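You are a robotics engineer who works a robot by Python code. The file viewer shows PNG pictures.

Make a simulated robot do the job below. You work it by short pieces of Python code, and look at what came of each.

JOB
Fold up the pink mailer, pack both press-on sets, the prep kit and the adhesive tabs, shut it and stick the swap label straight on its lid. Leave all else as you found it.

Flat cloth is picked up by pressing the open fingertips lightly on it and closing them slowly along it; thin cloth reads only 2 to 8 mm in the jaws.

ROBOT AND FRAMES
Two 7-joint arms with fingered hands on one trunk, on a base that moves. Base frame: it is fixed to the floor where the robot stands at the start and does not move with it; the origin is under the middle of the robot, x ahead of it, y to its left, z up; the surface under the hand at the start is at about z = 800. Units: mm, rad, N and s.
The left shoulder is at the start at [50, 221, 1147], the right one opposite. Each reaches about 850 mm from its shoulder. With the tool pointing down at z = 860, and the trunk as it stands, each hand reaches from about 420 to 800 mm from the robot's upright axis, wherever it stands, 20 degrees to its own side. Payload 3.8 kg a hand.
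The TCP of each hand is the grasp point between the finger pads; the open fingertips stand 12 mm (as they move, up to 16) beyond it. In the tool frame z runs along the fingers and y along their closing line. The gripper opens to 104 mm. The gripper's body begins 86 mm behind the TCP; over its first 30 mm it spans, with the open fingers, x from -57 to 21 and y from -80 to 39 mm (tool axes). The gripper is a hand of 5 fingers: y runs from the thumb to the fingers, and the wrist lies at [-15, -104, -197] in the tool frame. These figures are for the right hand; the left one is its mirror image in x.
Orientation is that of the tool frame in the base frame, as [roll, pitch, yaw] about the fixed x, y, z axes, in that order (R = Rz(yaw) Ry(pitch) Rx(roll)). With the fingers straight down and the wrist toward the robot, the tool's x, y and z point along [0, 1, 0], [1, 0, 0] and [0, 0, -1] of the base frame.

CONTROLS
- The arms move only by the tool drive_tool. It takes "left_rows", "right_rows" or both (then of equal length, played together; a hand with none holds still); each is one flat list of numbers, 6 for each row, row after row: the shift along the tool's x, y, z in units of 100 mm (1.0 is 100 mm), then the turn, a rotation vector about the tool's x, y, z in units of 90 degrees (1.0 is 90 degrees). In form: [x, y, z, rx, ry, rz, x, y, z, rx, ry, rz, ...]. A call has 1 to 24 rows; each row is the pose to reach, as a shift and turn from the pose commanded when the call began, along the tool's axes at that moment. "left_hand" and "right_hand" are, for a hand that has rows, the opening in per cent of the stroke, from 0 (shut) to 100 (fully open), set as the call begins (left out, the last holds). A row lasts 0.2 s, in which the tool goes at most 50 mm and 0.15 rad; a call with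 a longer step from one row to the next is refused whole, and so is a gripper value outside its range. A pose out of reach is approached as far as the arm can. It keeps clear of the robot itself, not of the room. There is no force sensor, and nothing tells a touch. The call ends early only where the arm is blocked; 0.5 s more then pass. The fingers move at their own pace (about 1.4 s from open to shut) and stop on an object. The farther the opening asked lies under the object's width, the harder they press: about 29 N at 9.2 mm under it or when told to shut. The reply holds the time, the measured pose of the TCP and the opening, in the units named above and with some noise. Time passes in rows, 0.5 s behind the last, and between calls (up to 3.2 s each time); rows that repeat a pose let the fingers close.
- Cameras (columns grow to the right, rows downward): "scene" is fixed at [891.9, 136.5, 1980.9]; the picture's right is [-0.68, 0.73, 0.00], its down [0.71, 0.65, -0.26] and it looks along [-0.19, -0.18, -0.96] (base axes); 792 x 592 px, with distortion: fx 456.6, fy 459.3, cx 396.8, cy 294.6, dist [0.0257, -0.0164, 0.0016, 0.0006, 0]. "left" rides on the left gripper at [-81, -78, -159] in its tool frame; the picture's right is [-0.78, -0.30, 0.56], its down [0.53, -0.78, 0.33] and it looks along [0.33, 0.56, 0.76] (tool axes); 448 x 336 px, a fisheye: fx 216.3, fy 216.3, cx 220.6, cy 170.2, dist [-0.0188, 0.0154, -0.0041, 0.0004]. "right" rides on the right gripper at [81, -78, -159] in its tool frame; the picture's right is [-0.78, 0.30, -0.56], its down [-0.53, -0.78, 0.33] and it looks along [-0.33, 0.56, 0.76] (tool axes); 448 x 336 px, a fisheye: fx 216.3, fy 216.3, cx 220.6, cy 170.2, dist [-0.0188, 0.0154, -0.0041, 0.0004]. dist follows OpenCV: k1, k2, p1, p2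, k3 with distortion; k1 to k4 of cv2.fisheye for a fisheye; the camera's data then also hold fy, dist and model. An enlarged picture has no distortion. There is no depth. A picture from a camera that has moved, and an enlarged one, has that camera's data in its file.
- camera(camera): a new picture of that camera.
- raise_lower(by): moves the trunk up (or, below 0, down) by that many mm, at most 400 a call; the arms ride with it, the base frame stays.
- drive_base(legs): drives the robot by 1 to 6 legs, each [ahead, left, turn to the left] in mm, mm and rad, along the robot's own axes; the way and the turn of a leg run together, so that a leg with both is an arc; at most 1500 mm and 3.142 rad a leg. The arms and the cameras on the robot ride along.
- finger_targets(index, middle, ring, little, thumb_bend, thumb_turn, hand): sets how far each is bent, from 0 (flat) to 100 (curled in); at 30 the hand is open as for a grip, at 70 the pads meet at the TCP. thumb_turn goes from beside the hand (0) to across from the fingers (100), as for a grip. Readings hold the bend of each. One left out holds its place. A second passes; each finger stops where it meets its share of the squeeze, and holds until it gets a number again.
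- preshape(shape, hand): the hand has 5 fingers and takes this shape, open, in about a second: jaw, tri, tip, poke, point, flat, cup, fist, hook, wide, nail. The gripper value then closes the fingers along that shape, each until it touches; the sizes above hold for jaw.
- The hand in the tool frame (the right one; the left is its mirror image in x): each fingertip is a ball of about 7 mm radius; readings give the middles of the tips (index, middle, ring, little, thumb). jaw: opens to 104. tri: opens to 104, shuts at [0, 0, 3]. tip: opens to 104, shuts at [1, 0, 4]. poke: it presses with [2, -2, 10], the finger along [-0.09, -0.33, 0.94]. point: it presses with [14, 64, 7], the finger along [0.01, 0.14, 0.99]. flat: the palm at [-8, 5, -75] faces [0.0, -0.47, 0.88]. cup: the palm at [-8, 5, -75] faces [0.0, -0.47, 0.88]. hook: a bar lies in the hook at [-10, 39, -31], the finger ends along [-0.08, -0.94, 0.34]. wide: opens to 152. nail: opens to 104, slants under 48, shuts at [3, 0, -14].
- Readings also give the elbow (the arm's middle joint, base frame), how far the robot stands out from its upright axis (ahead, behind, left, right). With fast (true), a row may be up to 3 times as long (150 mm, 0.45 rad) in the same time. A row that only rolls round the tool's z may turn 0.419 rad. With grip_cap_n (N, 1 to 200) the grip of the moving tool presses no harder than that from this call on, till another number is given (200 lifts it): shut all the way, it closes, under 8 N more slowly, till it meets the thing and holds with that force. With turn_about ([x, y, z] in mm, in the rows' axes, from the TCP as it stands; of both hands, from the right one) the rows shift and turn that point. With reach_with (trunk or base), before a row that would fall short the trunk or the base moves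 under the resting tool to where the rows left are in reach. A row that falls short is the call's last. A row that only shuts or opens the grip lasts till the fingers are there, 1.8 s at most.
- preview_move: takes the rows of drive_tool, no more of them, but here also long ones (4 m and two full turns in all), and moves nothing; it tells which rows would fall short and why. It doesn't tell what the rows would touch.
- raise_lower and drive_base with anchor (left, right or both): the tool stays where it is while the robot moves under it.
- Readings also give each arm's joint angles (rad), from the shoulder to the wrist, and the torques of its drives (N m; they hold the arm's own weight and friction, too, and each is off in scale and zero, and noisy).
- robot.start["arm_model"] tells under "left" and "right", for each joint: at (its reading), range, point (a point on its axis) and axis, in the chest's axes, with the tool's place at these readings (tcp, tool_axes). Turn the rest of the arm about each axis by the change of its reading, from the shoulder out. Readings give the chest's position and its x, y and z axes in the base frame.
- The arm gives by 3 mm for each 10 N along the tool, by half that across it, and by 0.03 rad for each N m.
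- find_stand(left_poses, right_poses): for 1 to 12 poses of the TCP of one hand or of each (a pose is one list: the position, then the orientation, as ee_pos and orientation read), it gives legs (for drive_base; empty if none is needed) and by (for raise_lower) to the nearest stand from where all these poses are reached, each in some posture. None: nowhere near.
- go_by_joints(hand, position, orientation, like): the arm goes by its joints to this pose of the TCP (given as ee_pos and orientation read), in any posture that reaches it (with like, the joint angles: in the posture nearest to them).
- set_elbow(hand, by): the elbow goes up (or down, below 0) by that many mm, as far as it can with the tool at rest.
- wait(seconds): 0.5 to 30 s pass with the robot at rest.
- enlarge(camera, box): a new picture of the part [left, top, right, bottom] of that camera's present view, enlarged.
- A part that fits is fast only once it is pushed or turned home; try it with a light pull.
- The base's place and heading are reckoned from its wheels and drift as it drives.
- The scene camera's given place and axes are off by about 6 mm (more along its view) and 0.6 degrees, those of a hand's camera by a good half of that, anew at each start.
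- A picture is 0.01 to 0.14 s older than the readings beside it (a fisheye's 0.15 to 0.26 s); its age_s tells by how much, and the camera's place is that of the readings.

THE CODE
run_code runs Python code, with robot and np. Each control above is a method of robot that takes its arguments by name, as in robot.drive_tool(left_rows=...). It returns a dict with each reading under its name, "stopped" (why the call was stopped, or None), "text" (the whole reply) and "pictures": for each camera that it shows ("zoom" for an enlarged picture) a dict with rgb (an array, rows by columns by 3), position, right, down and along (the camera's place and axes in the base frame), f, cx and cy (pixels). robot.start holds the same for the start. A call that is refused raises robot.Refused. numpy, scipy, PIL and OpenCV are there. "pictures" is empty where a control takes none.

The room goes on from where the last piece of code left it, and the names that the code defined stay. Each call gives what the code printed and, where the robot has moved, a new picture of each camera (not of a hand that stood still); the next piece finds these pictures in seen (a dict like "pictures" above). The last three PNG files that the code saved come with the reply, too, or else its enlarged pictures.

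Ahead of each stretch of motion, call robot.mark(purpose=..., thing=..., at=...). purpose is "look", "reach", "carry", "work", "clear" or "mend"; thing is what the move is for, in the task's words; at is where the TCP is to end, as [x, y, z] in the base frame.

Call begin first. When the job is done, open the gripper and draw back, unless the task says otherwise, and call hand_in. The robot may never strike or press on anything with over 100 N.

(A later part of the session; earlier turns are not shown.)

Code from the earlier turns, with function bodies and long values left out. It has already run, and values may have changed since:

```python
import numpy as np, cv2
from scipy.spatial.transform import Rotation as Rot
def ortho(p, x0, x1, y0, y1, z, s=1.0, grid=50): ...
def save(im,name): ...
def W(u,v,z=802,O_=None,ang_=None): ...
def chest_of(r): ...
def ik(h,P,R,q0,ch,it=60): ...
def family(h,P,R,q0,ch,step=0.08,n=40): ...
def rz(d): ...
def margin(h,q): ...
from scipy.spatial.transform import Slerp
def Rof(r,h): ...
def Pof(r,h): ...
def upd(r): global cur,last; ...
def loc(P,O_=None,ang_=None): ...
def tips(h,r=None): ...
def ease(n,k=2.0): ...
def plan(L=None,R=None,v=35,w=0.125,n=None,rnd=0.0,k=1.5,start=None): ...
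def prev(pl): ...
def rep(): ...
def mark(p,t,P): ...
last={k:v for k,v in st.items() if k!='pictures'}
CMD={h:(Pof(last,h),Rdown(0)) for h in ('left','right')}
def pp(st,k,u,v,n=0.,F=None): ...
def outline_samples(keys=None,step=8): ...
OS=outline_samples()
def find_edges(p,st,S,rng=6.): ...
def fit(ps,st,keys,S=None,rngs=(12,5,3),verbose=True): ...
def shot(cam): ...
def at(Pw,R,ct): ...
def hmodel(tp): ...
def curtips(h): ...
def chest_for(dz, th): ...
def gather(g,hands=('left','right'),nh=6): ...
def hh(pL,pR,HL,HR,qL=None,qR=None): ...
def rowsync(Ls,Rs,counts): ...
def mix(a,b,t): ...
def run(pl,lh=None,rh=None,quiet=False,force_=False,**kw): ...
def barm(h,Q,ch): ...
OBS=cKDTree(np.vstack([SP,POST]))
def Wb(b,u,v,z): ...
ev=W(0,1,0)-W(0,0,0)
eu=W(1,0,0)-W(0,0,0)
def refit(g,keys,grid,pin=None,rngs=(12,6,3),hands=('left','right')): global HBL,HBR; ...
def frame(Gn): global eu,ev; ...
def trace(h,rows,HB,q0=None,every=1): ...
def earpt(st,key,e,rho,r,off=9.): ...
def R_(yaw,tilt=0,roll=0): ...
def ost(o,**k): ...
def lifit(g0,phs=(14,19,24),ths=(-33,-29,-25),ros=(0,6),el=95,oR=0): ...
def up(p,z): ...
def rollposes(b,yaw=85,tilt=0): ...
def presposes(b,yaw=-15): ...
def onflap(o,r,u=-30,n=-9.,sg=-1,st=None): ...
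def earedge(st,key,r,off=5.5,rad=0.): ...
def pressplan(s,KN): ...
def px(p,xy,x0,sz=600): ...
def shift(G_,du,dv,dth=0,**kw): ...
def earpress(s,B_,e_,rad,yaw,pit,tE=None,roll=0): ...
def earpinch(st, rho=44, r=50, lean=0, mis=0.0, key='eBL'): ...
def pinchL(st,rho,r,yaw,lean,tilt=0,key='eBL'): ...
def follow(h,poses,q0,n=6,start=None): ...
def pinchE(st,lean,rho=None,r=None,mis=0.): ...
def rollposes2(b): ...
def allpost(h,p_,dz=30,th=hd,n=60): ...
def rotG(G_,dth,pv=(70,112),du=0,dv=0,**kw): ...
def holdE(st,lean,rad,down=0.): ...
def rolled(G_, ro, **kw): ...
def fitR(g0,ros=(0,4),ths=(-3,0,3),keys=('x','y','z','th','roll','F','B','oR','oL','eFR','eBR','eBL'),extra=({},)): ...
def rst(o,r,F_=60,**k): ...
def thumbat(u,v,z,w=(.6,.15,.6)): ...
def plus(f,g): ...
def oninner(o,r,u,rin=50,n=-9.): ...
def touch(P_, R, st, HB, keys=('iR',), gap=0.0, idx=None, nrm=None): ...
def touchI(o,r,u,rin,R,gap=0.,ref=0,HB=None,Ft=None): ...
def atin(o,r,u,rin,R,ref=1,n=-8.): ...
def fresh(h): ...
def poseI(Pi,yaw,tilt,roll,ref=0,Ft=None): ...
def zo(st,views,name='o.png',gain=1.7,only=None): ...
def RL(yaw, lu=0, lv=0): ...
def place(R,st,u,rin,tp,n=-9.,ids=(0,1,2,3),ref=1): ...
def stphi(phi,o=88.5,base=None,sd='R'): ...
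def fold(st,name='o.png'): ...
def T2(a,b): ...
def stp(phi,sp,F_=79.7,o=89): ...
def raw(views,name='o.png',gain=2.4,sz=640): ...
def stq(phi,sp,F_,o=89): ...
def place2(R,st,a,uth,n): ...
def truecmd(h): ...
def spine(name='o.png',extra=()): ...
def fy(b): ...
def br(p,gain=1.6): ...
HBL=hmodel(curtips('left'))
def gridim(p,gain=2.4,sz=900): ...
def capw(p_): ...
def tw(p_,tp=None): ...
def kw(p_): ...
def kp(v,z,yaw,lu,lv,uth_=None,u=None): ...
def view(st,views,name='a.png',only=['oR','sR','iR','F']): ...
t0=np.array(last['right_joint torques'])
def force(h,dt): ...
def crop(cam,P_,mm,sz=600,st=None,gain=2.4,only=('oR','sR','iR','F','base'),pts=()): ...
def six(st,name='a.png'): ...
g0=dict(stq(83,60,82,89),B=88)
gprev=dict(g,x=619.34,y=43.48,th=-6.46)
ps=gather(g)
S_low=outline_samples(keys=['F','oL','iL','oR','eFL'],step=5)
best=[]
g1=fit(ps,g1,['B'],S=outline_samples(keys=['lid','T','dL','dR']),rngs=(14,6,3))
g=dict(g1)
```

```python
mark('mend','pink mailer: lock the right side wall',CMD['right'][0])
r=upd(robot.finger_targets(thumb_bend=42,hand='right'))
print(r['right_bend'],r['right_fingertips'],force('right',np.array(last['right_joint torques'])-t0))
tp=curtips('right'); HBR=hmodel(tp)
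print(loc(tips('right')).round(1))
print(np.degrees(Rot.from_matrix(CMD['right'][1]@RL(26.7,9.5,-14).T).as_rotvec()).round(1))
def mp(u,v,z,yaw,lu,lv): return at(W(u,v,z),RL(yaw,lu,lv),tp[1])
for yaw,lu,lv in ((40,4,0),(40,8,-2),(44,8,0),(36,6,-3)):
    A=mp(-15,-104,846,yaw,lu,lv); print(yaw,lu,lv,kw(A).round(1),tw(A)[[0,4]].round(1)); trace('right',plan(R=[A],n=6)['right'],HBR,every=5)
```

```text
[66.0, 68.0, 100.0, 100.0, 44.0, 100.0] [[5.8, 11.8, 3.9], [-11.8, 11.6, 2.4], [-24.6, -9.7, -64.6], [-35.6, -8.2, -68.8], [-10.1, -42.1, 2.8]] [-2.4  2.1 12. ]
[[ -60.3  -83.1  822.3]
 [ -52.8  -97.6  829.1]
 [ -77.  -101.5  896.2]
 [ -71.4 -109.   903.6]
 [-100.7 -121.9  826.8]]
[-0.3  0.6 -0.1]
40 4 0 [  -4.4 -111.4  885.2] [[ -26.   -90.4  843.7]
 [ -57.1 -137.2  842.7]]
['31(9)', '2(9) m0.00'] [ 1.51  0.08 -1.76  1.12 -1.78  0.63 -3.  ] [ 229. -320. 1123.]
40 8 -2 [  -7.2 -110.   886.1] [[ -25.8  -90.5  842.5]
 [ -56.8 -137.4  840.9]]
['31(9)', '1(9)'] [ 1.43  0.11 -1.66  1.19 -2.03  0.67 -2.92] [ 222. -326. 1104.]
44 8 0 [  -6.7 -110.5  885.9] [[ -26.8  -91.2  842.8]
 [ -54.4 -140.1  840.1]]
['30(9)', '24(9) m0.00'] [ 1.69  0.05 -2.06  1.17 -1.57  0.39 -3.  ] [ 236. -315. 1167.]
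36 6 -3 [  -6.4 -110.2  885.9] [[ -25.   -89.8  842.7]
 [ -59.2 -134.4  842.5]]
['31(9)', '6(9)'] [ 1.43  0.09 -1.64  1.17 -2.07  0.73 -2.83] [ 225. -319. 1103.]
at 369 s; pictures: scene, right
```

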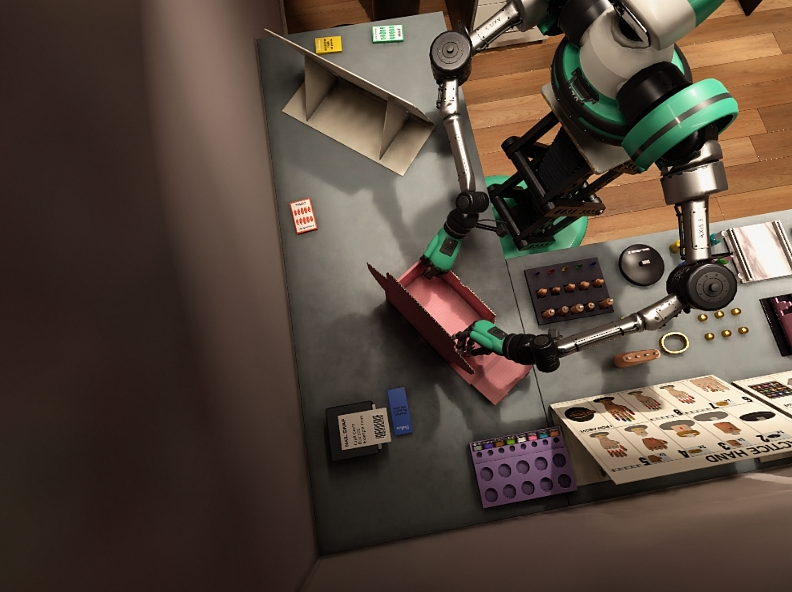

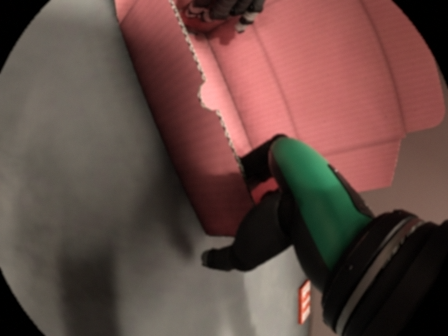

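```python
def rotbox(g_,dth,c=(25,118),du=0,dv=0):
    cw=Wb(g_,c[0]+du,c[1]+dv,0)[:2]; a=np.radians(g_['th']+dth); e1=np.array([np.cos(a),np.sin(a)]); e2=np.array([-e1[1],e1[0]])
    o_=cw-e1*c[0]-e2*c[1]; return dict(g_,x=o_[0],y=o_[1],th=g_['th']+dth)
def carry(p_,ga,gb):
    Rm=rz(gb['th']-ga['th']); a=np.array([ga['x'],ga['y'],0]); b=np.array([gb['x'],gb['y'],0]); return (b+Rm@(p_[0]-a),Rm@p_[1])
ch=chest_of(last)
def famclear(h,p_,q0,ch_):
    Fm=family(h,*p_,q0,ch_,step=0.06,n=25); out=[]
    for q in Fm:
        B,rr,pt=barm(h,q[None],ch_); out.append((pt[0,3,2],(OBS.query(B[0])[0]-rr).min(),margin(h,q)))
    return np.array(out)
qR=np.array(last['right_joint angles'])
for (yaw,lu,lv) in ((40,8,-2),(36,8,-4),(42,14,-4)):
  A=mp(-22,-104,846,yaw,lu,lv)
  for dth,dv in ((0,0),(-8,0),(-14,0),(-20,0),(-8,20),(-14,20)):
    g2=rotbox(g,dth,dv=dv); p_=carry(A,g,g2); q=qR.copy()
    for t in np.linspace(0,1,7)[1:]: q,e=ik('right',*mix(CMD['right'],p_,t),q,ch)
    B,rr,pt=barm('right',q[None],ch); c=(OBS.query(B[0])[0]-rr).min()
    flap=[np.linalg.norm(pp(g2,'iL',u,270)[:2]-[817,305]) for u in (69,)]
    print((yaw,lu,lv),dth,dv,'clr %.0f elb %.0f m %.2f'%(c,pt[0,3,2],margin('right',q)),'flap corners',pp(g2,'iL',69,270).round(),pp(g2,'iL',-69,270).round())
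p=shot('scene'); save(ortho(p,380,980,-350,480,803,s=1.3),'a.png')
```

```text
(40, 8, -2) 0 0 clr 2 elb 1104 m 0.12 flap corners [708. 294. 837.] [570. 304. 837.]
(40, 8, -2) -8 0 clr 14 elb 1099 m 0.50 flap corners [727. 285. 837.] [592. 314. 837.]
(40, 8, -2) -14 0 clr 24 elb 1094 m 0.40 flap corners [741. 277. 837.] [610. 320. 837.]
(40, 8, -2) -20 0 clr 38 elb 1088 m 0.31 flap corners [754. 267. 837.] [628. 323. 837.]
(40, 8, -2) -8 20 clr 21 elb 1097 m 0.51 flap corners [729. 305. 837.] [594. 334. 837.]
(40, 8, -2) -14 20 clr 34 elb 1092 m 0.39 flap corners [742. 297. 837.] [611. 340. 837.]
(36, 8, -4) 0 0 clr 6 elb 1104 m 0.26 flap corners [708. 294. 837.] [570. 304. 837.]
(36, 8, -4) -8 0 clr 19 elb 1099 m 0.48 flap corners [727. 285. 837.] [592. 314. 837.]
(36, 8, -4) -14 0 clr 30 elb 1093 m 0.37 flap corners [741. 277. 837.] [610. 320. 837.]
(36, 8, -4) -20 0 clr 45 elb 1088 m 0.30 flap corners [754. 267. 837.] [628. 323. 837.]
(36, 8, -4) -8 20 clr 29 elb 1097 m 0.47 flap corners [729. 305. 837.] [594. 334. 837.]
(36, 8, -4) -14 20 clr 42 elb 1092 m 0.36 flap corners [742. 297. 837.] [611. 340. 837.]
(42, 14, -4) 0 0 clr 4 elb 1107 m 0.22 flap corners [708. 294. 837.] [570. 304. 837.]
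(42, 14, -4) -8 0 clr 17 elb 1099 m 0.39 flap corners [727. 285. 837.] [592. 314. 837.]
(42, 14, -4) -14 0 clr 28 elb 1094 m 0.27 flap corners [741. 277. 837.] [610. 320. 837.]
(42, 14, -4) -20 0 clr 43 elb 1088 m 0.20 flap corners [754. 267. 837.] [628. 323. 837.]
(42, 14, -4) -8 20 clr 24 elb 1097 m 0.38 flap corners [729. 305. 837.] [594. 334. 837.]
(42, 14, -4) -14 20 clr 38 elb 1092 m 0.27 flap corners [742. 297. 837.] [611. 340. 837.]
at 369 s; pictures: a.png
```

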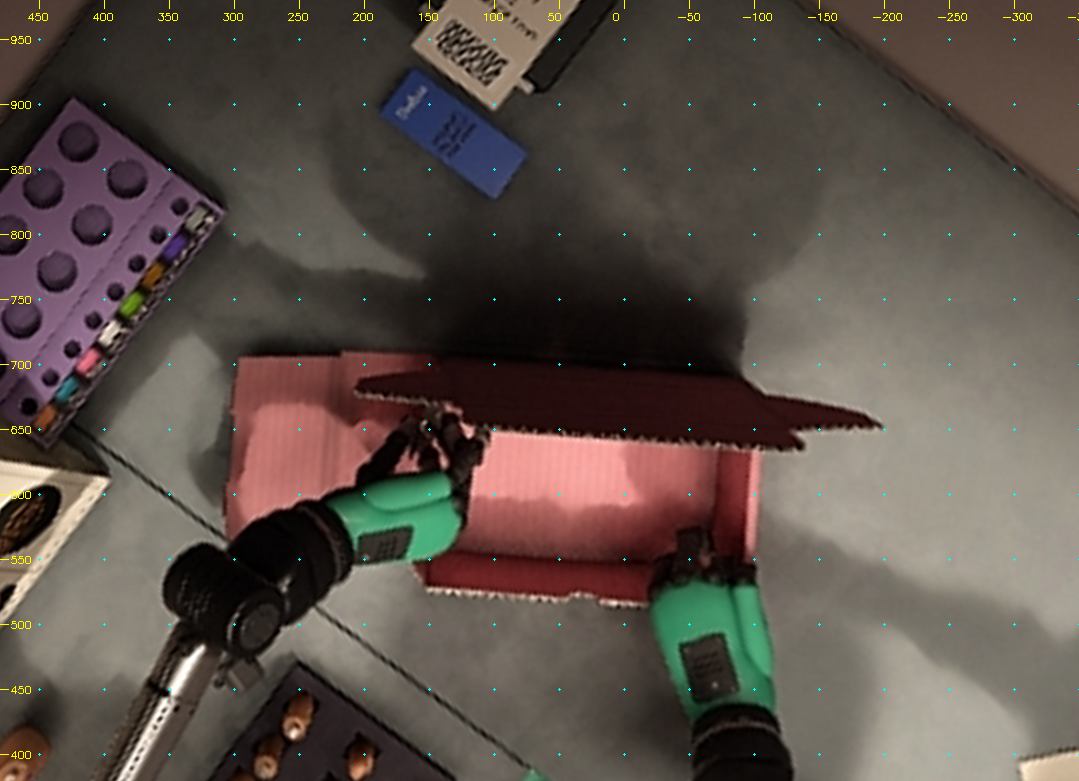

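```python
qL=np.array(last['left_joint angles'])
print(ch[0],chest_for(30,np.degrees(-0.368))[0])
def chk(h,p_,q0,ch_,p0=None,ch0=None):
    q=np.array(q0); p0=p0 or CMD[h]
    for t in np.linspace(0,1,4)[1:]:
        c_=(ch[0]+(ch_[0]-ch[0])*t,Slerp([0,1],Rot.from_matrix([ch[1],ch_[1]]))(t).as_matrix()); q,e=ik(h,*p0,q,c_)
    for t in np.linspace(0,1,7)[1:]: q,e=ik(h,*mix(p0,p_,t),q,ch_)
    B,rr,pt=barm(h,q[None],ch_); return 'clr %.0f elb %.0f m %.2f e %.0f'%((OBS.query(B[0])[0]-rr).min(),pt[0,3,2],margin(h,q),e*300),q.round(2)
for (yaw,lu,lv) in ((40,8,-2),(36,8,-4)):
  A=mp(-22,-104,846,yaw,lu,lv)
  for dz in (60,90,120):
    c2=chest_for(dz,np.degrees(-0.368)); print((yaw,lu,lv),'dz',dz,chk('right',A,qR,c2),chk('left',CMD['left'],qL,c2)[0])
  for dth in (-10,-17,-24):
    g2=rotbox(g,dth,c=(-45,-115)); print((yaw,lu,lv),'turn',dth,chk('right',carry(A,g,g2),qR,ch),chk('left',carry(CMD['left'],g,g2),qL,ch)[0],pp(g2,'iL',69,270).round())
```

```text
[   0.5   -0.1 1181.9] [   2.25   -0.55 1182.5 ]
(40, 8, -2) dz 60 ('clr 14 elb 1125 m 0.08 e 0', array([ 1.38,  0.09, -1.71,  1.14, -2.03,  0.6 , -2.92])) clr 136 elb 1104 m 0.83 e 0
(40, 8, -2) dz 90 ('clr 30 elb 1144 m 0.01 e 0', array([ 1.32,  0.04, -1.75,  1.01, -1.98,  0.52, -2.99])) clr 137 elb 1118 m 0.82 e 0
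(40, 8, -2) dz 120 ('clr 62 elb 1193 m 0.00 e 14', array([ 1.38, -0.07, -2.07,  0.86, -1.69,  0.33, -3.  ])) clr 138 elb 1132 m 0.81 e 0
(40, 8, -2) turn -10 ('clr 8 elb 1100 m 0.41 e 0', array([ 1.42,  0.11, -1.65,  1.26, -2.26,  0.77, -2.59])) clr 134 elb 1066 m 0.87 e 0 [770. 264. 837.]
(40, 8, -2) turn -17 ('clr 13 elb 1097 m 0.49 e 0', array([ 1.41,  0.09, -1.65,  1.26, -2.36,  0.85, -2.42])) clr 138 elb 1068 m 0.70 e 0 [810. 237. 837.]
(40, 8, -2) turn -24 ('clr 21 elb 1095 m 0.42 e 0', array([ 1.4 ,  0.06, -1.64,  1.26, -2.44,  0.94, -2.28])) clr 151 elb 1114 m 0.00 e 17 [847. 204. 837.]
(36, 8, -4) dz 60 ('clr 19 elb 1124 m 0.24 e 0', array([ 1.38,  0.07, -1.71,  1.15, -2.16,  0.65, -2.76])) clr 136 elb 1104 m 0.83 e 0
(36, 8, -4) dz 90 ('clr 35 elb 1144 m 0.19 e 0', array([ 1.31,  0.02, -1.75,  1.03, -2.13,  0.58, -2.81])) clr 137 elb 1118 m 0.82 e 0
(36, 8, -4) dz 120 ('clr 54 elb 1161 m 0.10 e 0', array([ 1.24, -0.04, -1.78,  0.88, -2.06,  0.5 , -2.9 ])) clr 138 elb 1132 m 0.81 e 0
(36, 8, -4) turn -10 ('clr 14 elb 1100 m 0.49 e 0', array([ 1.42,  0.09, -1.65,  1.25, -2.33,  0.84, -2.49])) clr 134 elb 1066 m 0.87 e 0 [770. 264. 837.]
(36, 8, -4) turn -17 ('clr 21 elb 1097 m 0.45 e 0', array([ 1.41,  0.06, -1.65,  1.25, -2.41,  0.92, -2.34])) clr 138 elb 1068 m 0.70 e 0 [810. 237. 837.]
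(36, 8, -4) turn -24 ('clr 30 elb 1095 m 0.39 e 0', array([ 1.4 ,  0.02, -1.64,  1.23, -2.47,  1.  , -2.22])) clr 151 elb 1114 m 0.00 e 17 [847. 204. 837.]
at 369 s; pictures: none, as the robot has not moved
```

```python
r=upd(robot.raise_lower(by=62,anchor='both')); print(r['stopped'],[l for l in r['text'].split('\n') if not l.startswith(('left_','right_'))])
for h in ('left','right'): CMD[h]=truecmd(h)
rep(); ch=chest_of(last); qR=np.array(last['right_joint angles']); tp=curtips('right'); print(tp)
for yaw,lu,lv in ((36,8,-4),(36,4,-3),(38,8,-3)):
    A=mp(-22,-104,846,yaw,lu,lv); print(yaw,lu,lv,kw(A).round(1),tw(A)[[0,4]].round(1)); trace('right',plan(R=[A],n=6)['right'],HBR,every=5)
```

```text
None ['clock: 370.7', 'trunk travel left (down, up): [-317.0, 139.0]', 'robot x, y, heading: [2.6, 0.9, -0.368]', 'stands out: [593.0, 345.0, 532.0, 331.0]', 'chest position: [-16.2, 5.4, 1245.0]', 'chest axes: [[0.9325, -0.3574, -0.0513], [0.3579, 0.9338, 0.0003], [0.0478, -0.0186, 0.9987]]']
left 30 res 1.0 dP [-0.2  0.3 -0.2] dR [ 0.1 -0.   0. ] meas-cmd [-0.7  0.2  0.9]
right 25 res 0.9 dP [-0.2 -0.1 -0.1] dR [ 0.   0.1 -0.1] meas-cmd [2.4 2.  6.6]
L loc [ 19.5 123.8 835.6] dev [-0.7  0.2  0.9] drot [-0.1 -0.4 -0.1] open 0.0 q [ 0.67  1.05 -0.89  1.23  2.06 -0.77 -2.06] elb [ 291.  383. 1123.]
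R loc [-69.3 -92.5 827.7] dev [2.4 2.  6.6] drot [-0.7 -0.7  0.3] open 41.6 q [ 1.27 -0.03 -1.82  1.14 -2.54  0.83 -2.37] elb [ 209. -278. 1136.]
  sign clr 65 chest [-16.2, 5.4, 1245.0] t 370.7 stopped None
[[  5.8  11.8   3.9]
 [-12.6  14.    2.6]
 [-24.4  -8.8 -63.4]
 [-37.8  -6.2 -65.5]
 [-10.1 -42.1   2.8]]
36 8 -4 [ -17.2 -110.3  886.2] [[ -34.3  -90.7  842. ]
 [ -68.4 -135.3  841.5]]
['61(9)', '39(9)'] [ 1.3   0.02 -1.76  1.01 -2.11  0.56 -2.82] [ 208. -292. 1146.]
36 4 -3 [ -14.4 -111.   885.6] [[ -34.5  -90.5  843.1]
 [ -68.7 -135.1  844.2]]
['61(9)', '39(9) m0.04'] [ 1.29 -0.01 -1.72  0.94 -1.96  0.61 -2.97] [ 210. -283. 1145.]
38 8 -3 [ -16.9 -110.6  886.1] [[ -34.8  -91.   842.2]
 [ -67.3 -136.9  841.1]]
['61(9)', '36(9)'] [ 1.31  0.03 -1.76  1.   -2.04  0.54 -2.91] [ 207. -294. 1147.]
at 371 s; pictures: scene
```

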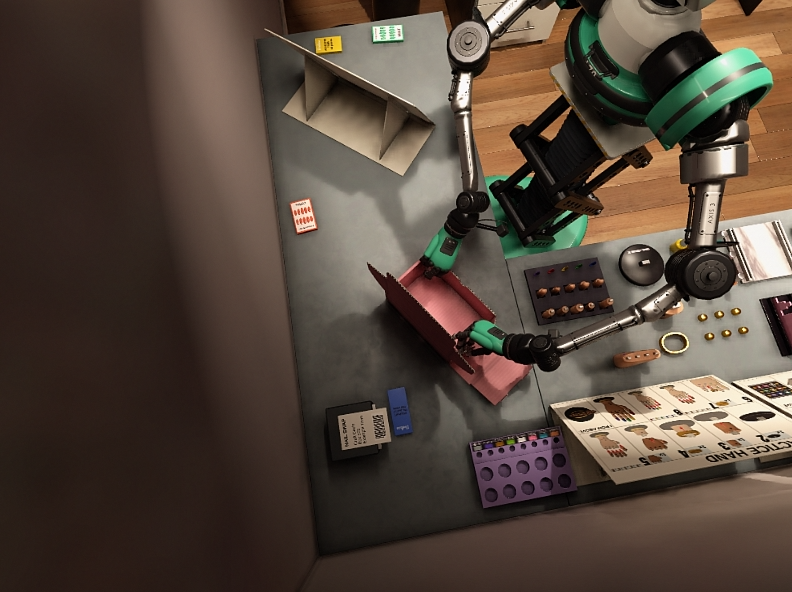

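```python
L4=up(CMD['left'],-9)
Rc=CMD['right'][1]; Pm=Pof(last,'right')
B1=(Pm+np.array([0,0,1.])-ev*1.0,Rc)
B2=mp(-52,-97.5,848,30,9,-10)
B3=mp(-44,-98.5,853,36,8,-5)
B4=mp(-10,-98.5,853,36,9,-4)
for b in (B2,B3,B4): print(kw(b).round(1),tw(b)[[3,4]].round(1),capw(b)[0].round(1))
pl=rowsync([L4,L4,L4,L4],[B1,B2,B3,B4],[2,3,2,4]); trace('right',pl['right'],HBR); prev(pl)
mark('mend','pink mailer: lock the right side wall',B4[0])
r=run(pl)
print(r['right_bend'],r['right_fingertips'])
ps=gather(g)
def lowfit(g_,ths=np.arange(-3,3.1,1.0),dvs=(3,0,-3,-6),dus=(-3,0,3),c=(74,115),S=None):
    best=[]; S=S or S_low
    for dth in ths:
      for dv in dvs:
        for du in dus:
          g2=rotbox(g_,dth,c=c,du=du,dv=dv); best.append((sum(len(find_edges(p,g2,S,3)) for p in ps),dth,du,dv,g2))
    best.sort(key=lambda x:-x[0]); print([tuple(float(y) for y in b[:4]) for b in best[:4]])
    return fit(ps,best[0][4],['x','y','th','oL'],S=S,rngs=(5,3,3))
g=lowfit(dict(g,B=90,sR=48,iR=76+180-89-48,oR=89),ths=np.arange(-1,5.1,1.0)); frame(g)
print(loc(tips('right')).round(1), kw((Pof(last,'right'),Rof(last,'right'))).round(1))
view(g,[('left',W(-20,-112,875),36),('right',W(-60,-110,865),60),('scene',W(-10,-110,880),24),('left',W(30,-110,830),36),('left',W(-60,100,850),110),('scene',W(74,-110,840),30)])
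```

```text
[ -48.9 -100.6  888.7] [[ -67.5 -117.4  919. ]
 [-101.2 -124.4  844.6]] [ -72.8 -113.1  888.1]
[ -39.2 -104.1  893.3] [[ -55.  -124.8  922.8]
 [ -90.4 -129.9  849. ]] [ -61.8 -118.9  892.4]
[  -5.9 -104.8  893.3] [[ -22.2 -126.   922.1]
 [ -56.2 -129.9  847.7]] [ -28.5 -119.6  891.7]
['63(9)', '64(9)', '59(9)', '55(9)', '52(9)', '47(9)', '42(9)', '42(9)', '42(9)', '42(9)', '43(9)'] [ 1.31 -0.02 -1.76  0.95 -2.08  0.55 -2.86] [ 212. -281. 1149.]
PREVIEW every row is in reach
left fingertips at the last pose, as now bent (base frame): [[646.0, 157.0, 821.0], [661.0, 152.0, 829.0], [672.0, 147.0, 840.0], [668.0, 111.0, 859.0], [658.0, 165.0, 827.0]]
right fingertips at the last pose, as now bent (base frame): [[591.0, -49.0, 849.0], [602.0, -63.0, 852.0], [579.0, -81.0, 918.0], [588.0, -90.0, 923.0], [554.0, -92.0, 847.0]]
L loc [ 21.4 121.6 833.8] dev [ 1.1 -1.9  8.1] drot [-0.2 -0.8  0.3] open 0.0 q [ 0.66  1.05 -0.88  1.22  2.06 -0.76 -2.07] elb [ 292.  385. 1115.]
R loc [-30.4 -97.1 852.2] dev [-1.5 -0.6 -0.3] drot [-0.1 -0.2 -0. ] open 44.4 q [ 1.32 -0.01 -1.77  0.97 -2.09  0.55 -2.83] elb [ 214. -283. 1148.]
  sign clr 42 chest [-16.4, 4.9, 1244.4] t 373.4 stopped None
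[66.0, 70.0, 99.0, 99.0, 43.0, 100.0] [[5.8, 11.8, 3.9], [-12.0, 12.6, -1.7], [-24.9, -10.4, -62.1], [-38.4, -2.5, -65.1], [-8.5, -45.8, 2.2]]
[(115.0, 3.0, 3.0, 0.0), (113.0, 3.0, 3.0, 3.0), (94.0, 1.0, 3.0, 0.0), (91.0, 3.0, 3.0, -3.0)]
{'x': 629.55, 'y': 30.17, 'th': -1.63, 'oL': 1.29} n 188 rms 0.50
[[ -37.7  -81.4  848.5]
 [ -28.2  -95.2  856.8]
 [ -49.6 -114.   916.2]
 [ -36.2 -120.5  921.9]
 [ -77.6 -125.3  847.4]] [ -22.3 -101.6  893.1]
at 373 s; pictures: scene, right, a.png
```

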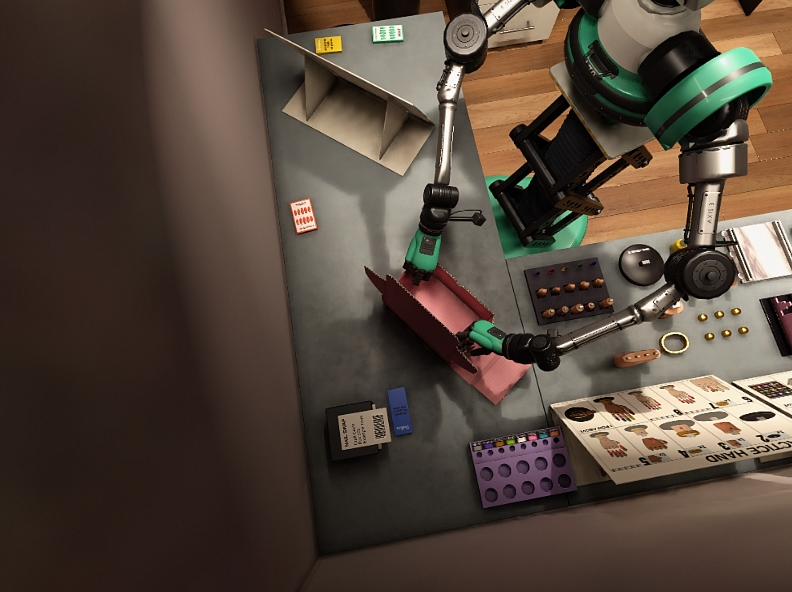

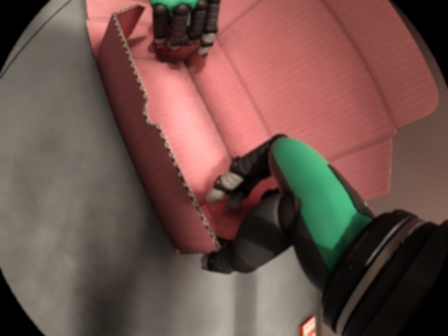

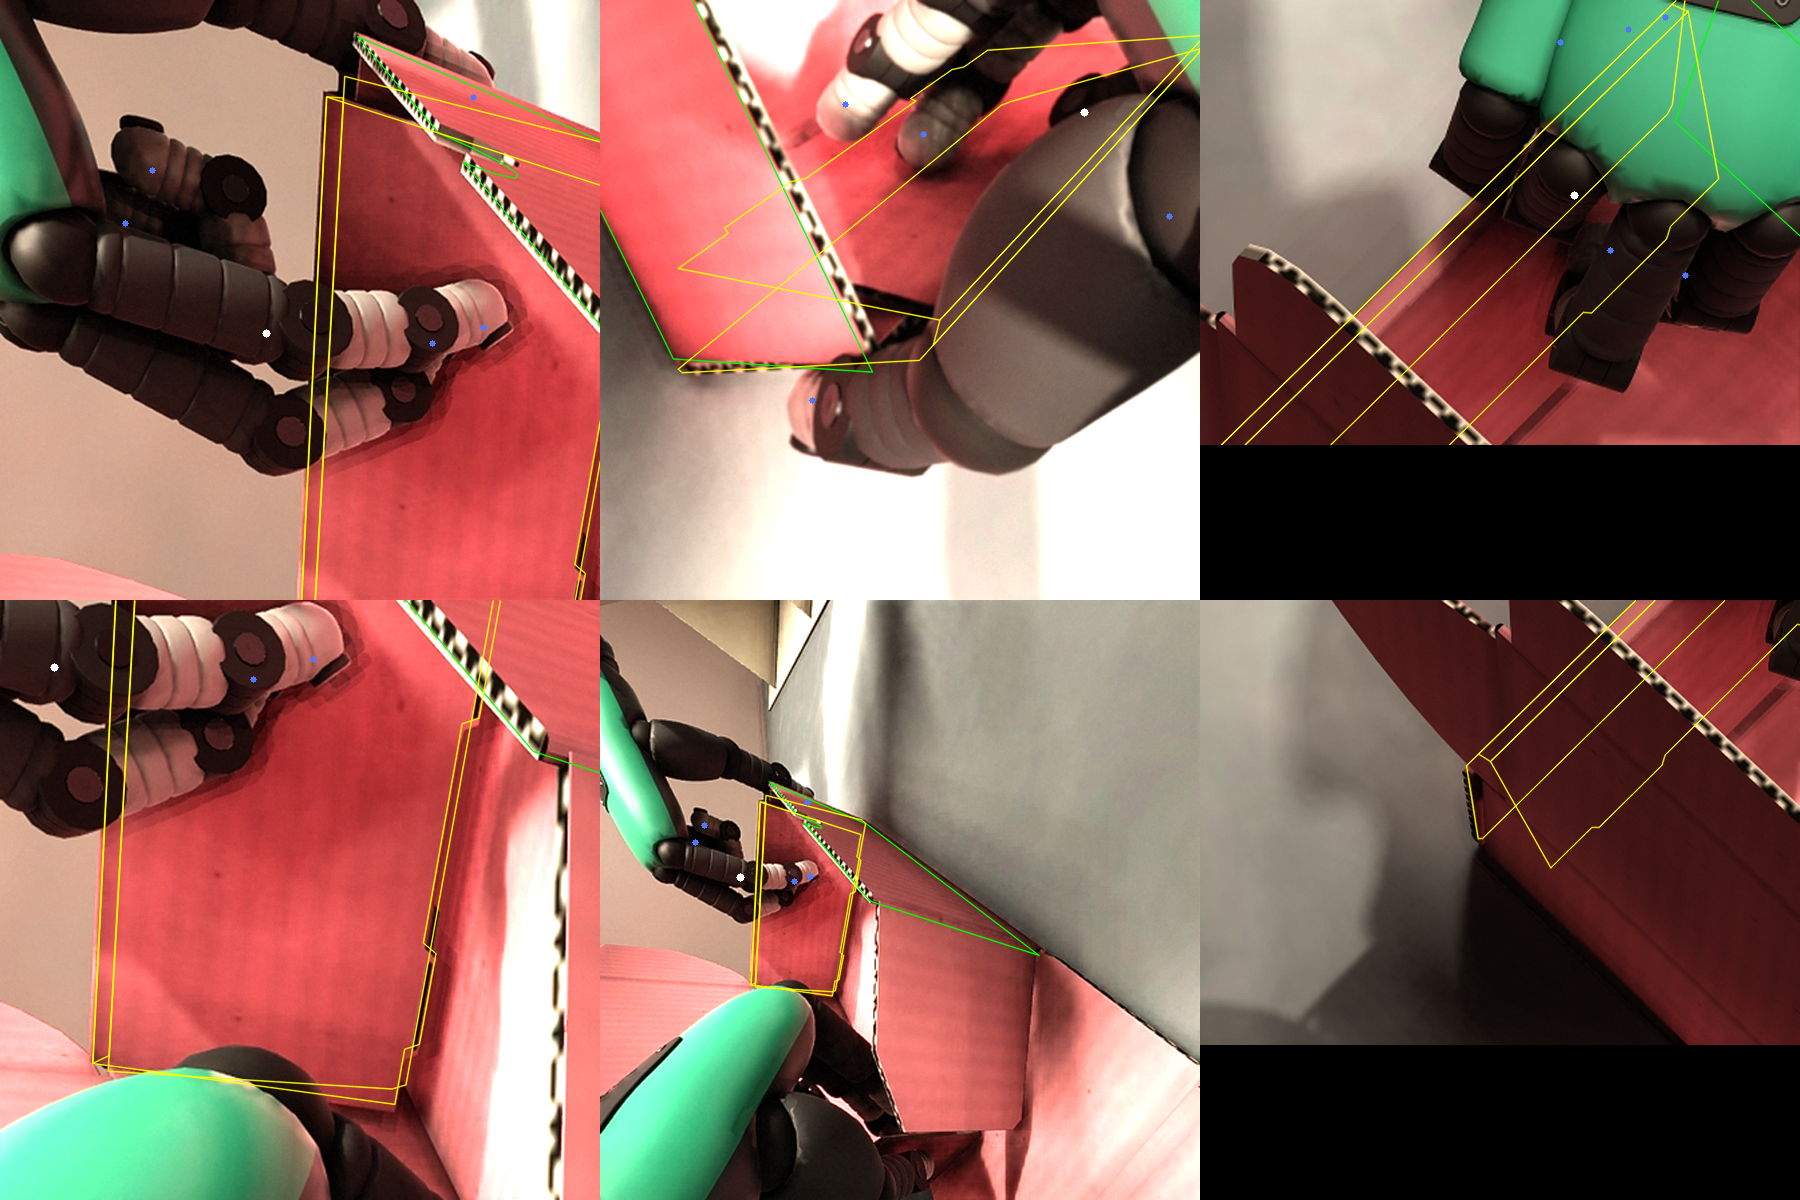

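```python
r=upd(robot.finger_targets(thumb_bend=32,hand='right')); print(r['right_bend'],r['right_fingertips'])
print(loc(tips('right')).round(1))
B5=(CMD['right'][0]+eu*20+np.array([0,0,-1.]),CMD['right'][1])
pl=plan(R=[B5],v=7); trace('right',pl['right'],HBR)
r=run(pl); print(r['right_bend'],r['right_fingertips'])
ps=gather(g); g=lowfit(g,ths=np.arange(-1,4.1,1.0)); frame(g)
print(loc(tips('right')).round(1), kw((Pof(last,'right'),Rof(last,'right'))).round(1))
view(g,[('left',W(-20,-112,875),36),('right',W(-60,-110,865),60),('scene',W(-10,-110,880),24)])
```

```text
[66.0, 70.0, 99.0, 99.0, 34.0, 100.0] [[5.8, 11.8, 3.9], [-12.0, 12.6, -1.7], [-24.9, -10.4, -62.1], [-38.4, -2.5, -65.1], [-11.6, -59.5, 0.8]]
[[ -36.6  -81.6  849.9]
 [ -27.1  -95.4  858.2]
 [ -48.4 -114.2  917.6]
 [ -35.  -120.6  923.3]
 [ -86.3 -135.6  849.5]]
['44(9)', '45(9)', '48(9) m0.04', '51(9) m0.00', '55(9) m0.00'] [ 1.35 -0.12 -1.85  0.77 -1.85  0.48 -3.  ] [ 220. -253. 1157.]
L loc [ 17.8 124.7 832.2] dev [ 2.3 -1.   6.5] drot [-0.1 -0.8  0.2] open 0.0 q [ 0.66  1.04 -0.88  1.21  2.06 -0.76 -2.08] elb [ 293.  382. 1118.]
R loc [-24.3 -94.4 852.2] dev [-0.9 -2.4  0.7] drot [-0.1 -0.2  0. ] open 53.0 q [ 1.29 -0.1  -1.74  0.79 -1.96  0.53 -3.02] elb [ 217. -258. 1149.]
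  sign clr 50 chest [-17.3, 4.8, 1246.3] t 376.4 stopped None
[66.0, 68.0, 99.0, 99.0, 34.0, 100.0] [[5.8, 11.8, 3.9], [-11.4, 14.4, -1.6], [-24.9, -10.4, -62.1], [-38.4, -2.5, -65.1], [-16.8, -52.4, 1.5]]
[(185.0, 4.0, 0.0, 3.0), (181.0, 4.0, 3.0, 3.0), (156.0, 3.0, 3.0, 3.0), (142.0, 2.0, 0.0, 3.0)]
{'x': 637.72, 'y': 29.99, 'th': 1.93, 'oL': 1.09} n 165 rms 0.83
[[ -30.4  -81.6  848.5]
 [ -20.5  -94.6  856.8]
 [ -44.3 -113.5  916.2]
 [ -31.4 -120.8  921.9]
 [ -74.7 -133.4  848.7]] [ -16.3 -102.8  893.1]
at 376 s; pictures: scene, right, a.png
```

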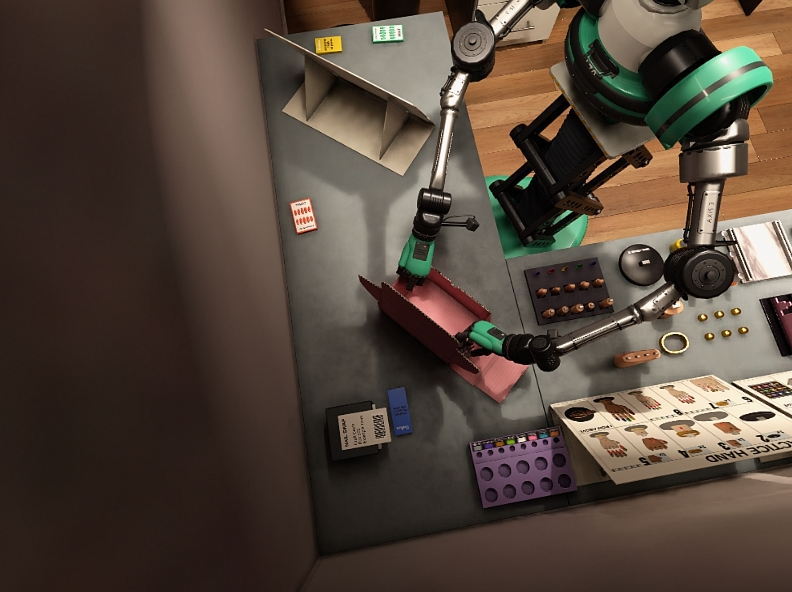

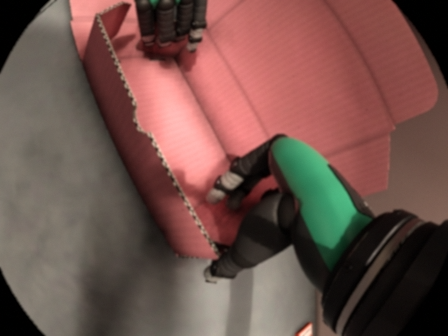

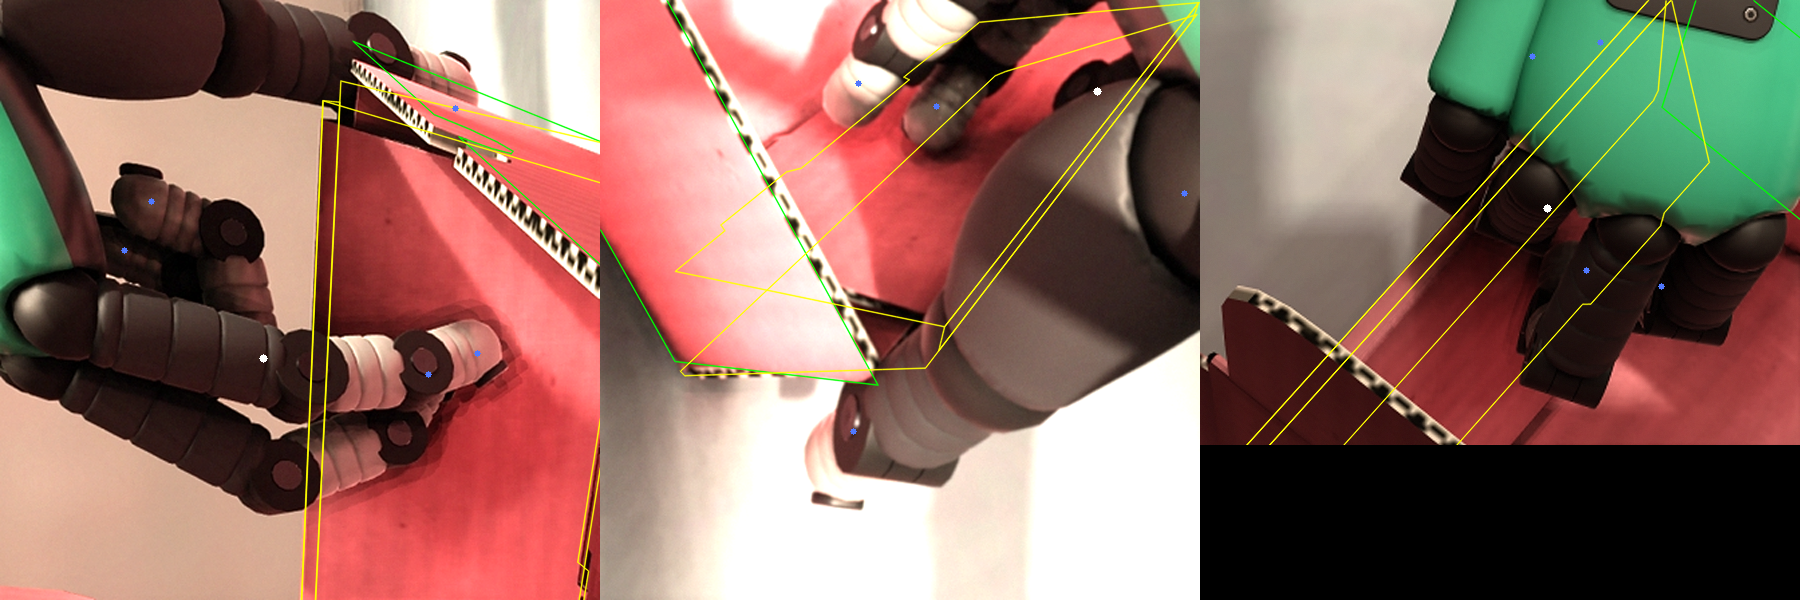

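```python
tp=curtips('right'); HBR=hmodel(tp)
P0=CMD['right']; m0=loc(P0[0]+P0[1]@tp[1]); print(m0)
Rend=RL(43,11,1.5); rows=[]; n=12; e=ease(n,2.0)
for t in e:
    gt=rotbox(g,-18*t,c=(74.5,115)); Rr=Slerp([0,1],Rot.from_matrix([P0[1],Rend]))(t).as_matrix()
    rows.append(carry(at(W(m0[0]+2*t,m0[1]-1.5*t,m0[2]),Rr,tp[1]),g,gt))
gE=rotbox(g,-18,c=(74.5,115))
L5=up(CMD['left'],3)
pl={'right':rows,'left':[L5]*n}
trace('right',rows,HBR); prev(pl); print(hh(L5,rows[-1],HBL,HBR))
mark('mend','pink mailer: turn it for the right hand',rows[-1][0])
r=run(pl); print(r['right_bend'],r['right_fingertips'])
ps=gather(gE); g=lowfit(gE,ths=np.arange(-1,8.1,1.0),dvs=(3,0,-3,-6),dus=(-3,0,3)); frame(g)
print(loc(tips('right')).round(1), kw((Pof(last,'right'),Rof(last,'right'))).round(1))
view(g,[('left',W(-20,-112,875),36),('right',W(-60,-110,865),60),('scene',W(-10,-110,880),24),('left',W(30,-110,830),36),('left',W(-60,100,850),110),('scene',W(50,110,840),30)])
```

```text
[-19.44 -92.24 855.99]
['55(9) m0.00', '53(9) m0.08', '52(9)', '51(9)', '51(9)', '51(9)', '51(9)', '51(9)', '52(9)', '52(9)', '53(9)', '54(9)'] [ 1.32  0.03 -1.84  1.21 -2.48  0.6  -2.29] [ 206. -297. 1149.]
PREVIEW every row is in reach
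left fingertips at the last pose, as now bent (base frame): [[645.0, 156.0, 822.0], [660.0, 152.0, 831.0], [671.0, 148.0, 844.0], [668.0, 113.0, 862.0], [657.0, 166.0, 830.0]]
right fingertips at the last pose, as now bent (base frame): [[553.0, -13.0, 848.0], [563.0, -28.0, 855.0], [535.0, -49.0, 913.0], [546.0, -58.0, 918.0], [507.0, -63.0, 843.0]]
('d 115 L11 R6', [-28.0, 99.0, 897.0], [-80.0, -26.0, 914.0])
L loc [ 17.2 123.6 832.1] dev [ 2.  -1.4  3.4] drot [-0.1 -0.6  0.1] open 0.0 q [ 0.66  1.04 -0.89  1.21  2.06 -0.76 -2.07] elb [ 292.  383. 1119.]
R loc [-93.6 -51.4 850.3] dev [ 1.1 -0.4 -0.6] drot [-0.1  0.1 -0.2] open 60.5 q [ 1.25  0.05 -1.74  1.22 -2.52  0.65 -2.36] elb [ 202. -298. 1132.]
  sign clr 52 chest [-15.4, 5.6, 1246.2] t 379.4 stopped None
[66.0, 70.0, 99.0, 99.0, 34.0, 100.0] [[5.3, 12.8, 4.2], [-11.8, 13.0, -1.7], [-24.9, -10.4, -62.1], [-38.4, -2.5, -65.1], [-15.4, -60.2, -0.5]]
[(82.0, 8.0, -3.0, -6.0), (78.0, 8.0, 0.0, -6.0), (71.0, 8.0, -3.0, 0.0), (71.0, 8.0, -3.0, -3.0)]
{'x': 626.45, 'y': 35.36, 'th': -3.34, 'oL': 1.92} n 130 rms 0.87
[[ -67.8  -53.5  847.6]
 [ -60.4  -68.1  855.3]
 [ -85.4  -90.   912.4]
 [ -72.6  -97.7  918.1]
 [-120.7 -107.9  843.2]] [-56.6 -77.7 891.2]
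at 379 s; pictures: scene, right, a.png
```

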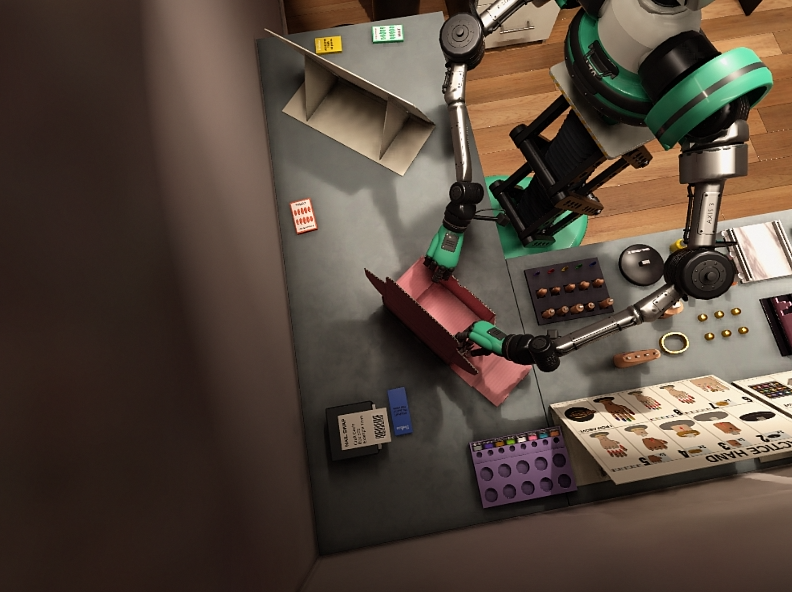

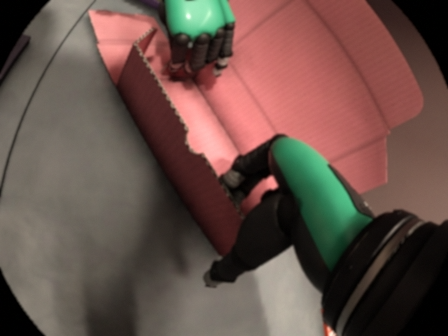

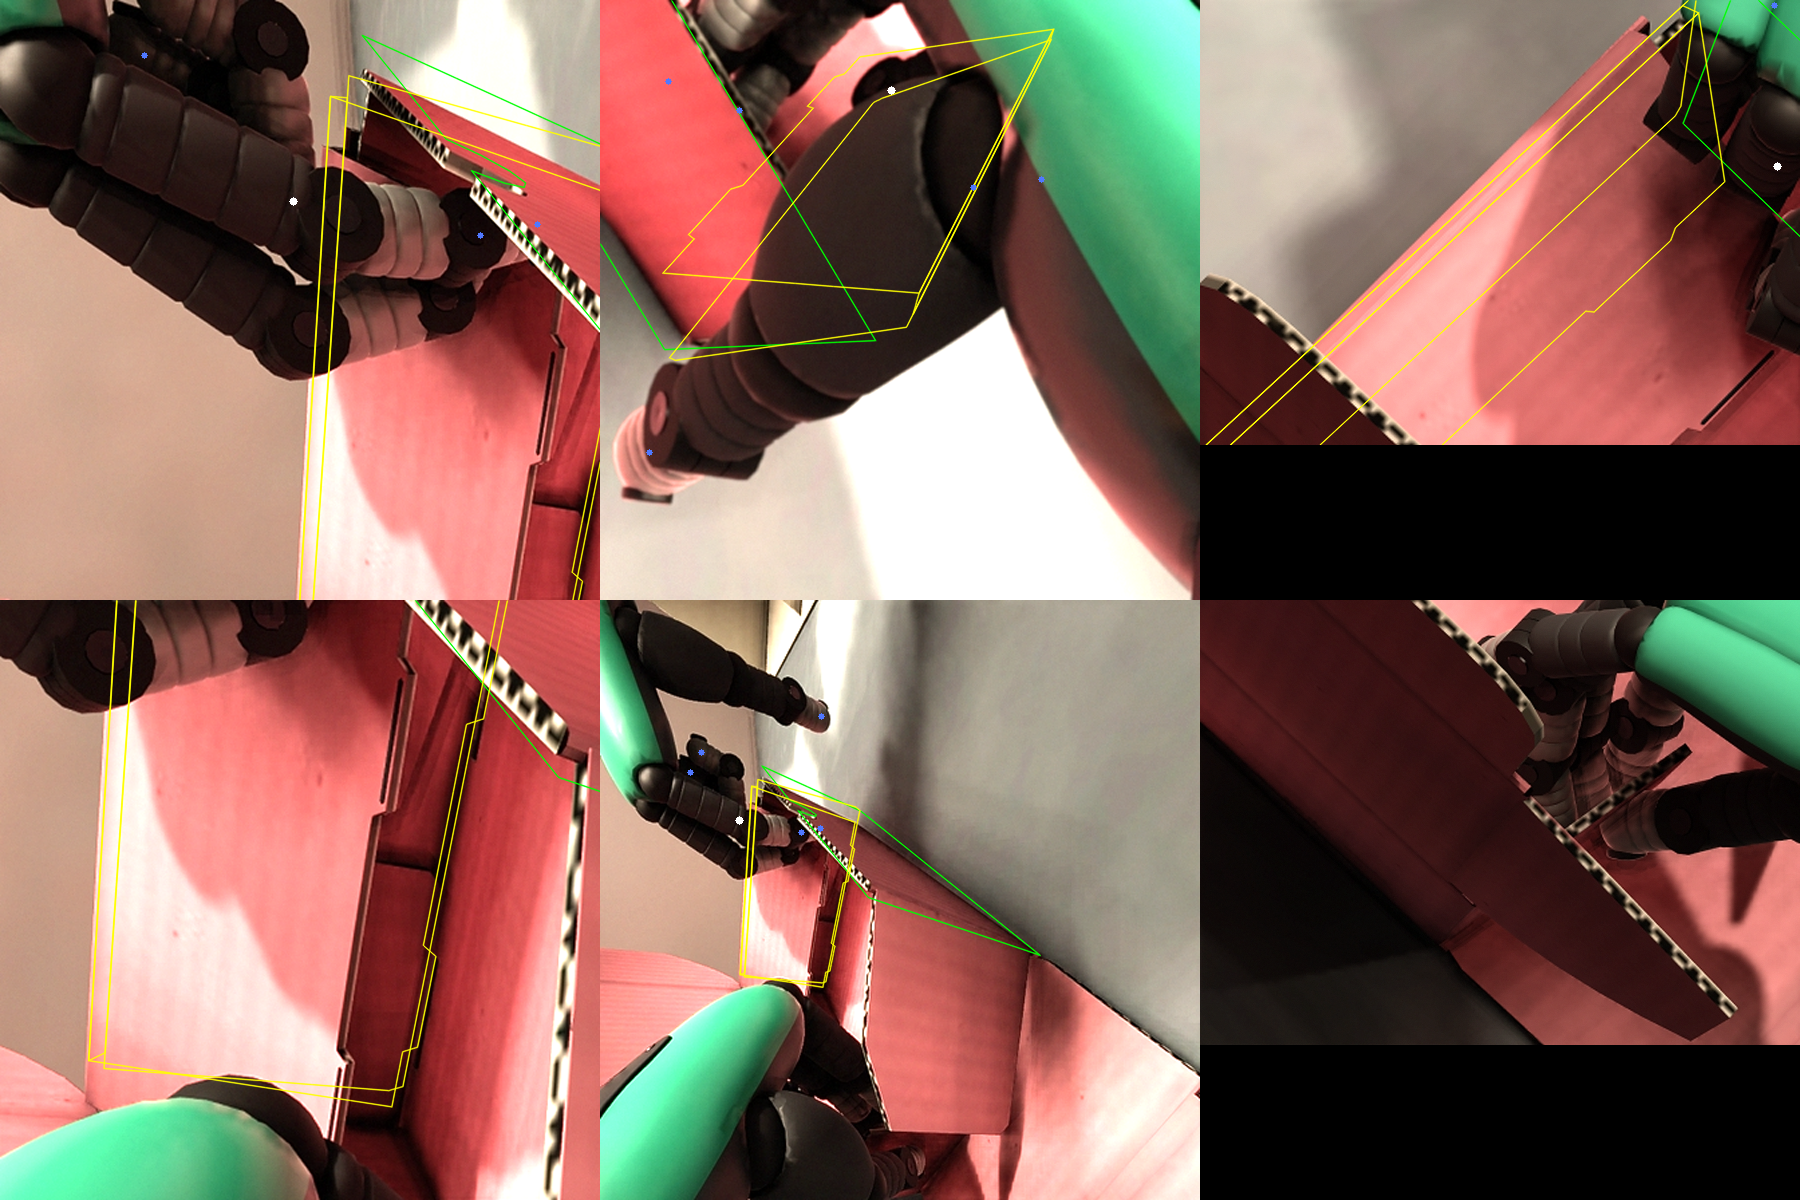

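```python
g=lowfit(dict(g,F=79,oR=88,sR=38,iR=40+180-88-38),ths=np.arange(0,4.1,1.0),dvs=(3,0,-3),dus=(-3,0,3)); frame(g)
print(loc(tips('right')).round(1), kw((Pof(last,'right'),Rof(last,'right'))).round(1)); print(loc(tips('left')).round(1))
view(g,[('left',W(-20,-112,875),36),('right',W(-60,0,850),120),('scene',W(-30,-110,880),24),('left',W(30,-110,830),36),('left',W(-60,100,850),110),('scene',W(74,-110,840),30)])
```

```text
[(172.0, 1.0, 3.0, 3.0), (172.0, 1.0, 3.0, 0.0), (168.0, 3.0, 3.0, 3.0), (165.0, 1.0, 0.0, 3.0)]
{'x': 631.58, 'y': 34.68, 'th': -1.59, 'oL': 2.18} n 194 rms 0.69
[[ -74.6  -50.9  847.6]
 [ -67.6  -65.7  855.3]
 [ -93.3  -86.8  912.4]
 [ -80.7  -94.9  918.1]
 [-129.1 -103.7  843.2]] [-64.1 -75.4 891.2]
[[ 12.4 119.7 826.5]
 [ 26.9 118.  834.7]
 [ 38.5 113.8 847.9]
 [ 36.   77.5 865.2]
 [ 22.7 129.8 832. ]]
at 379 s; pictures: a.png
```

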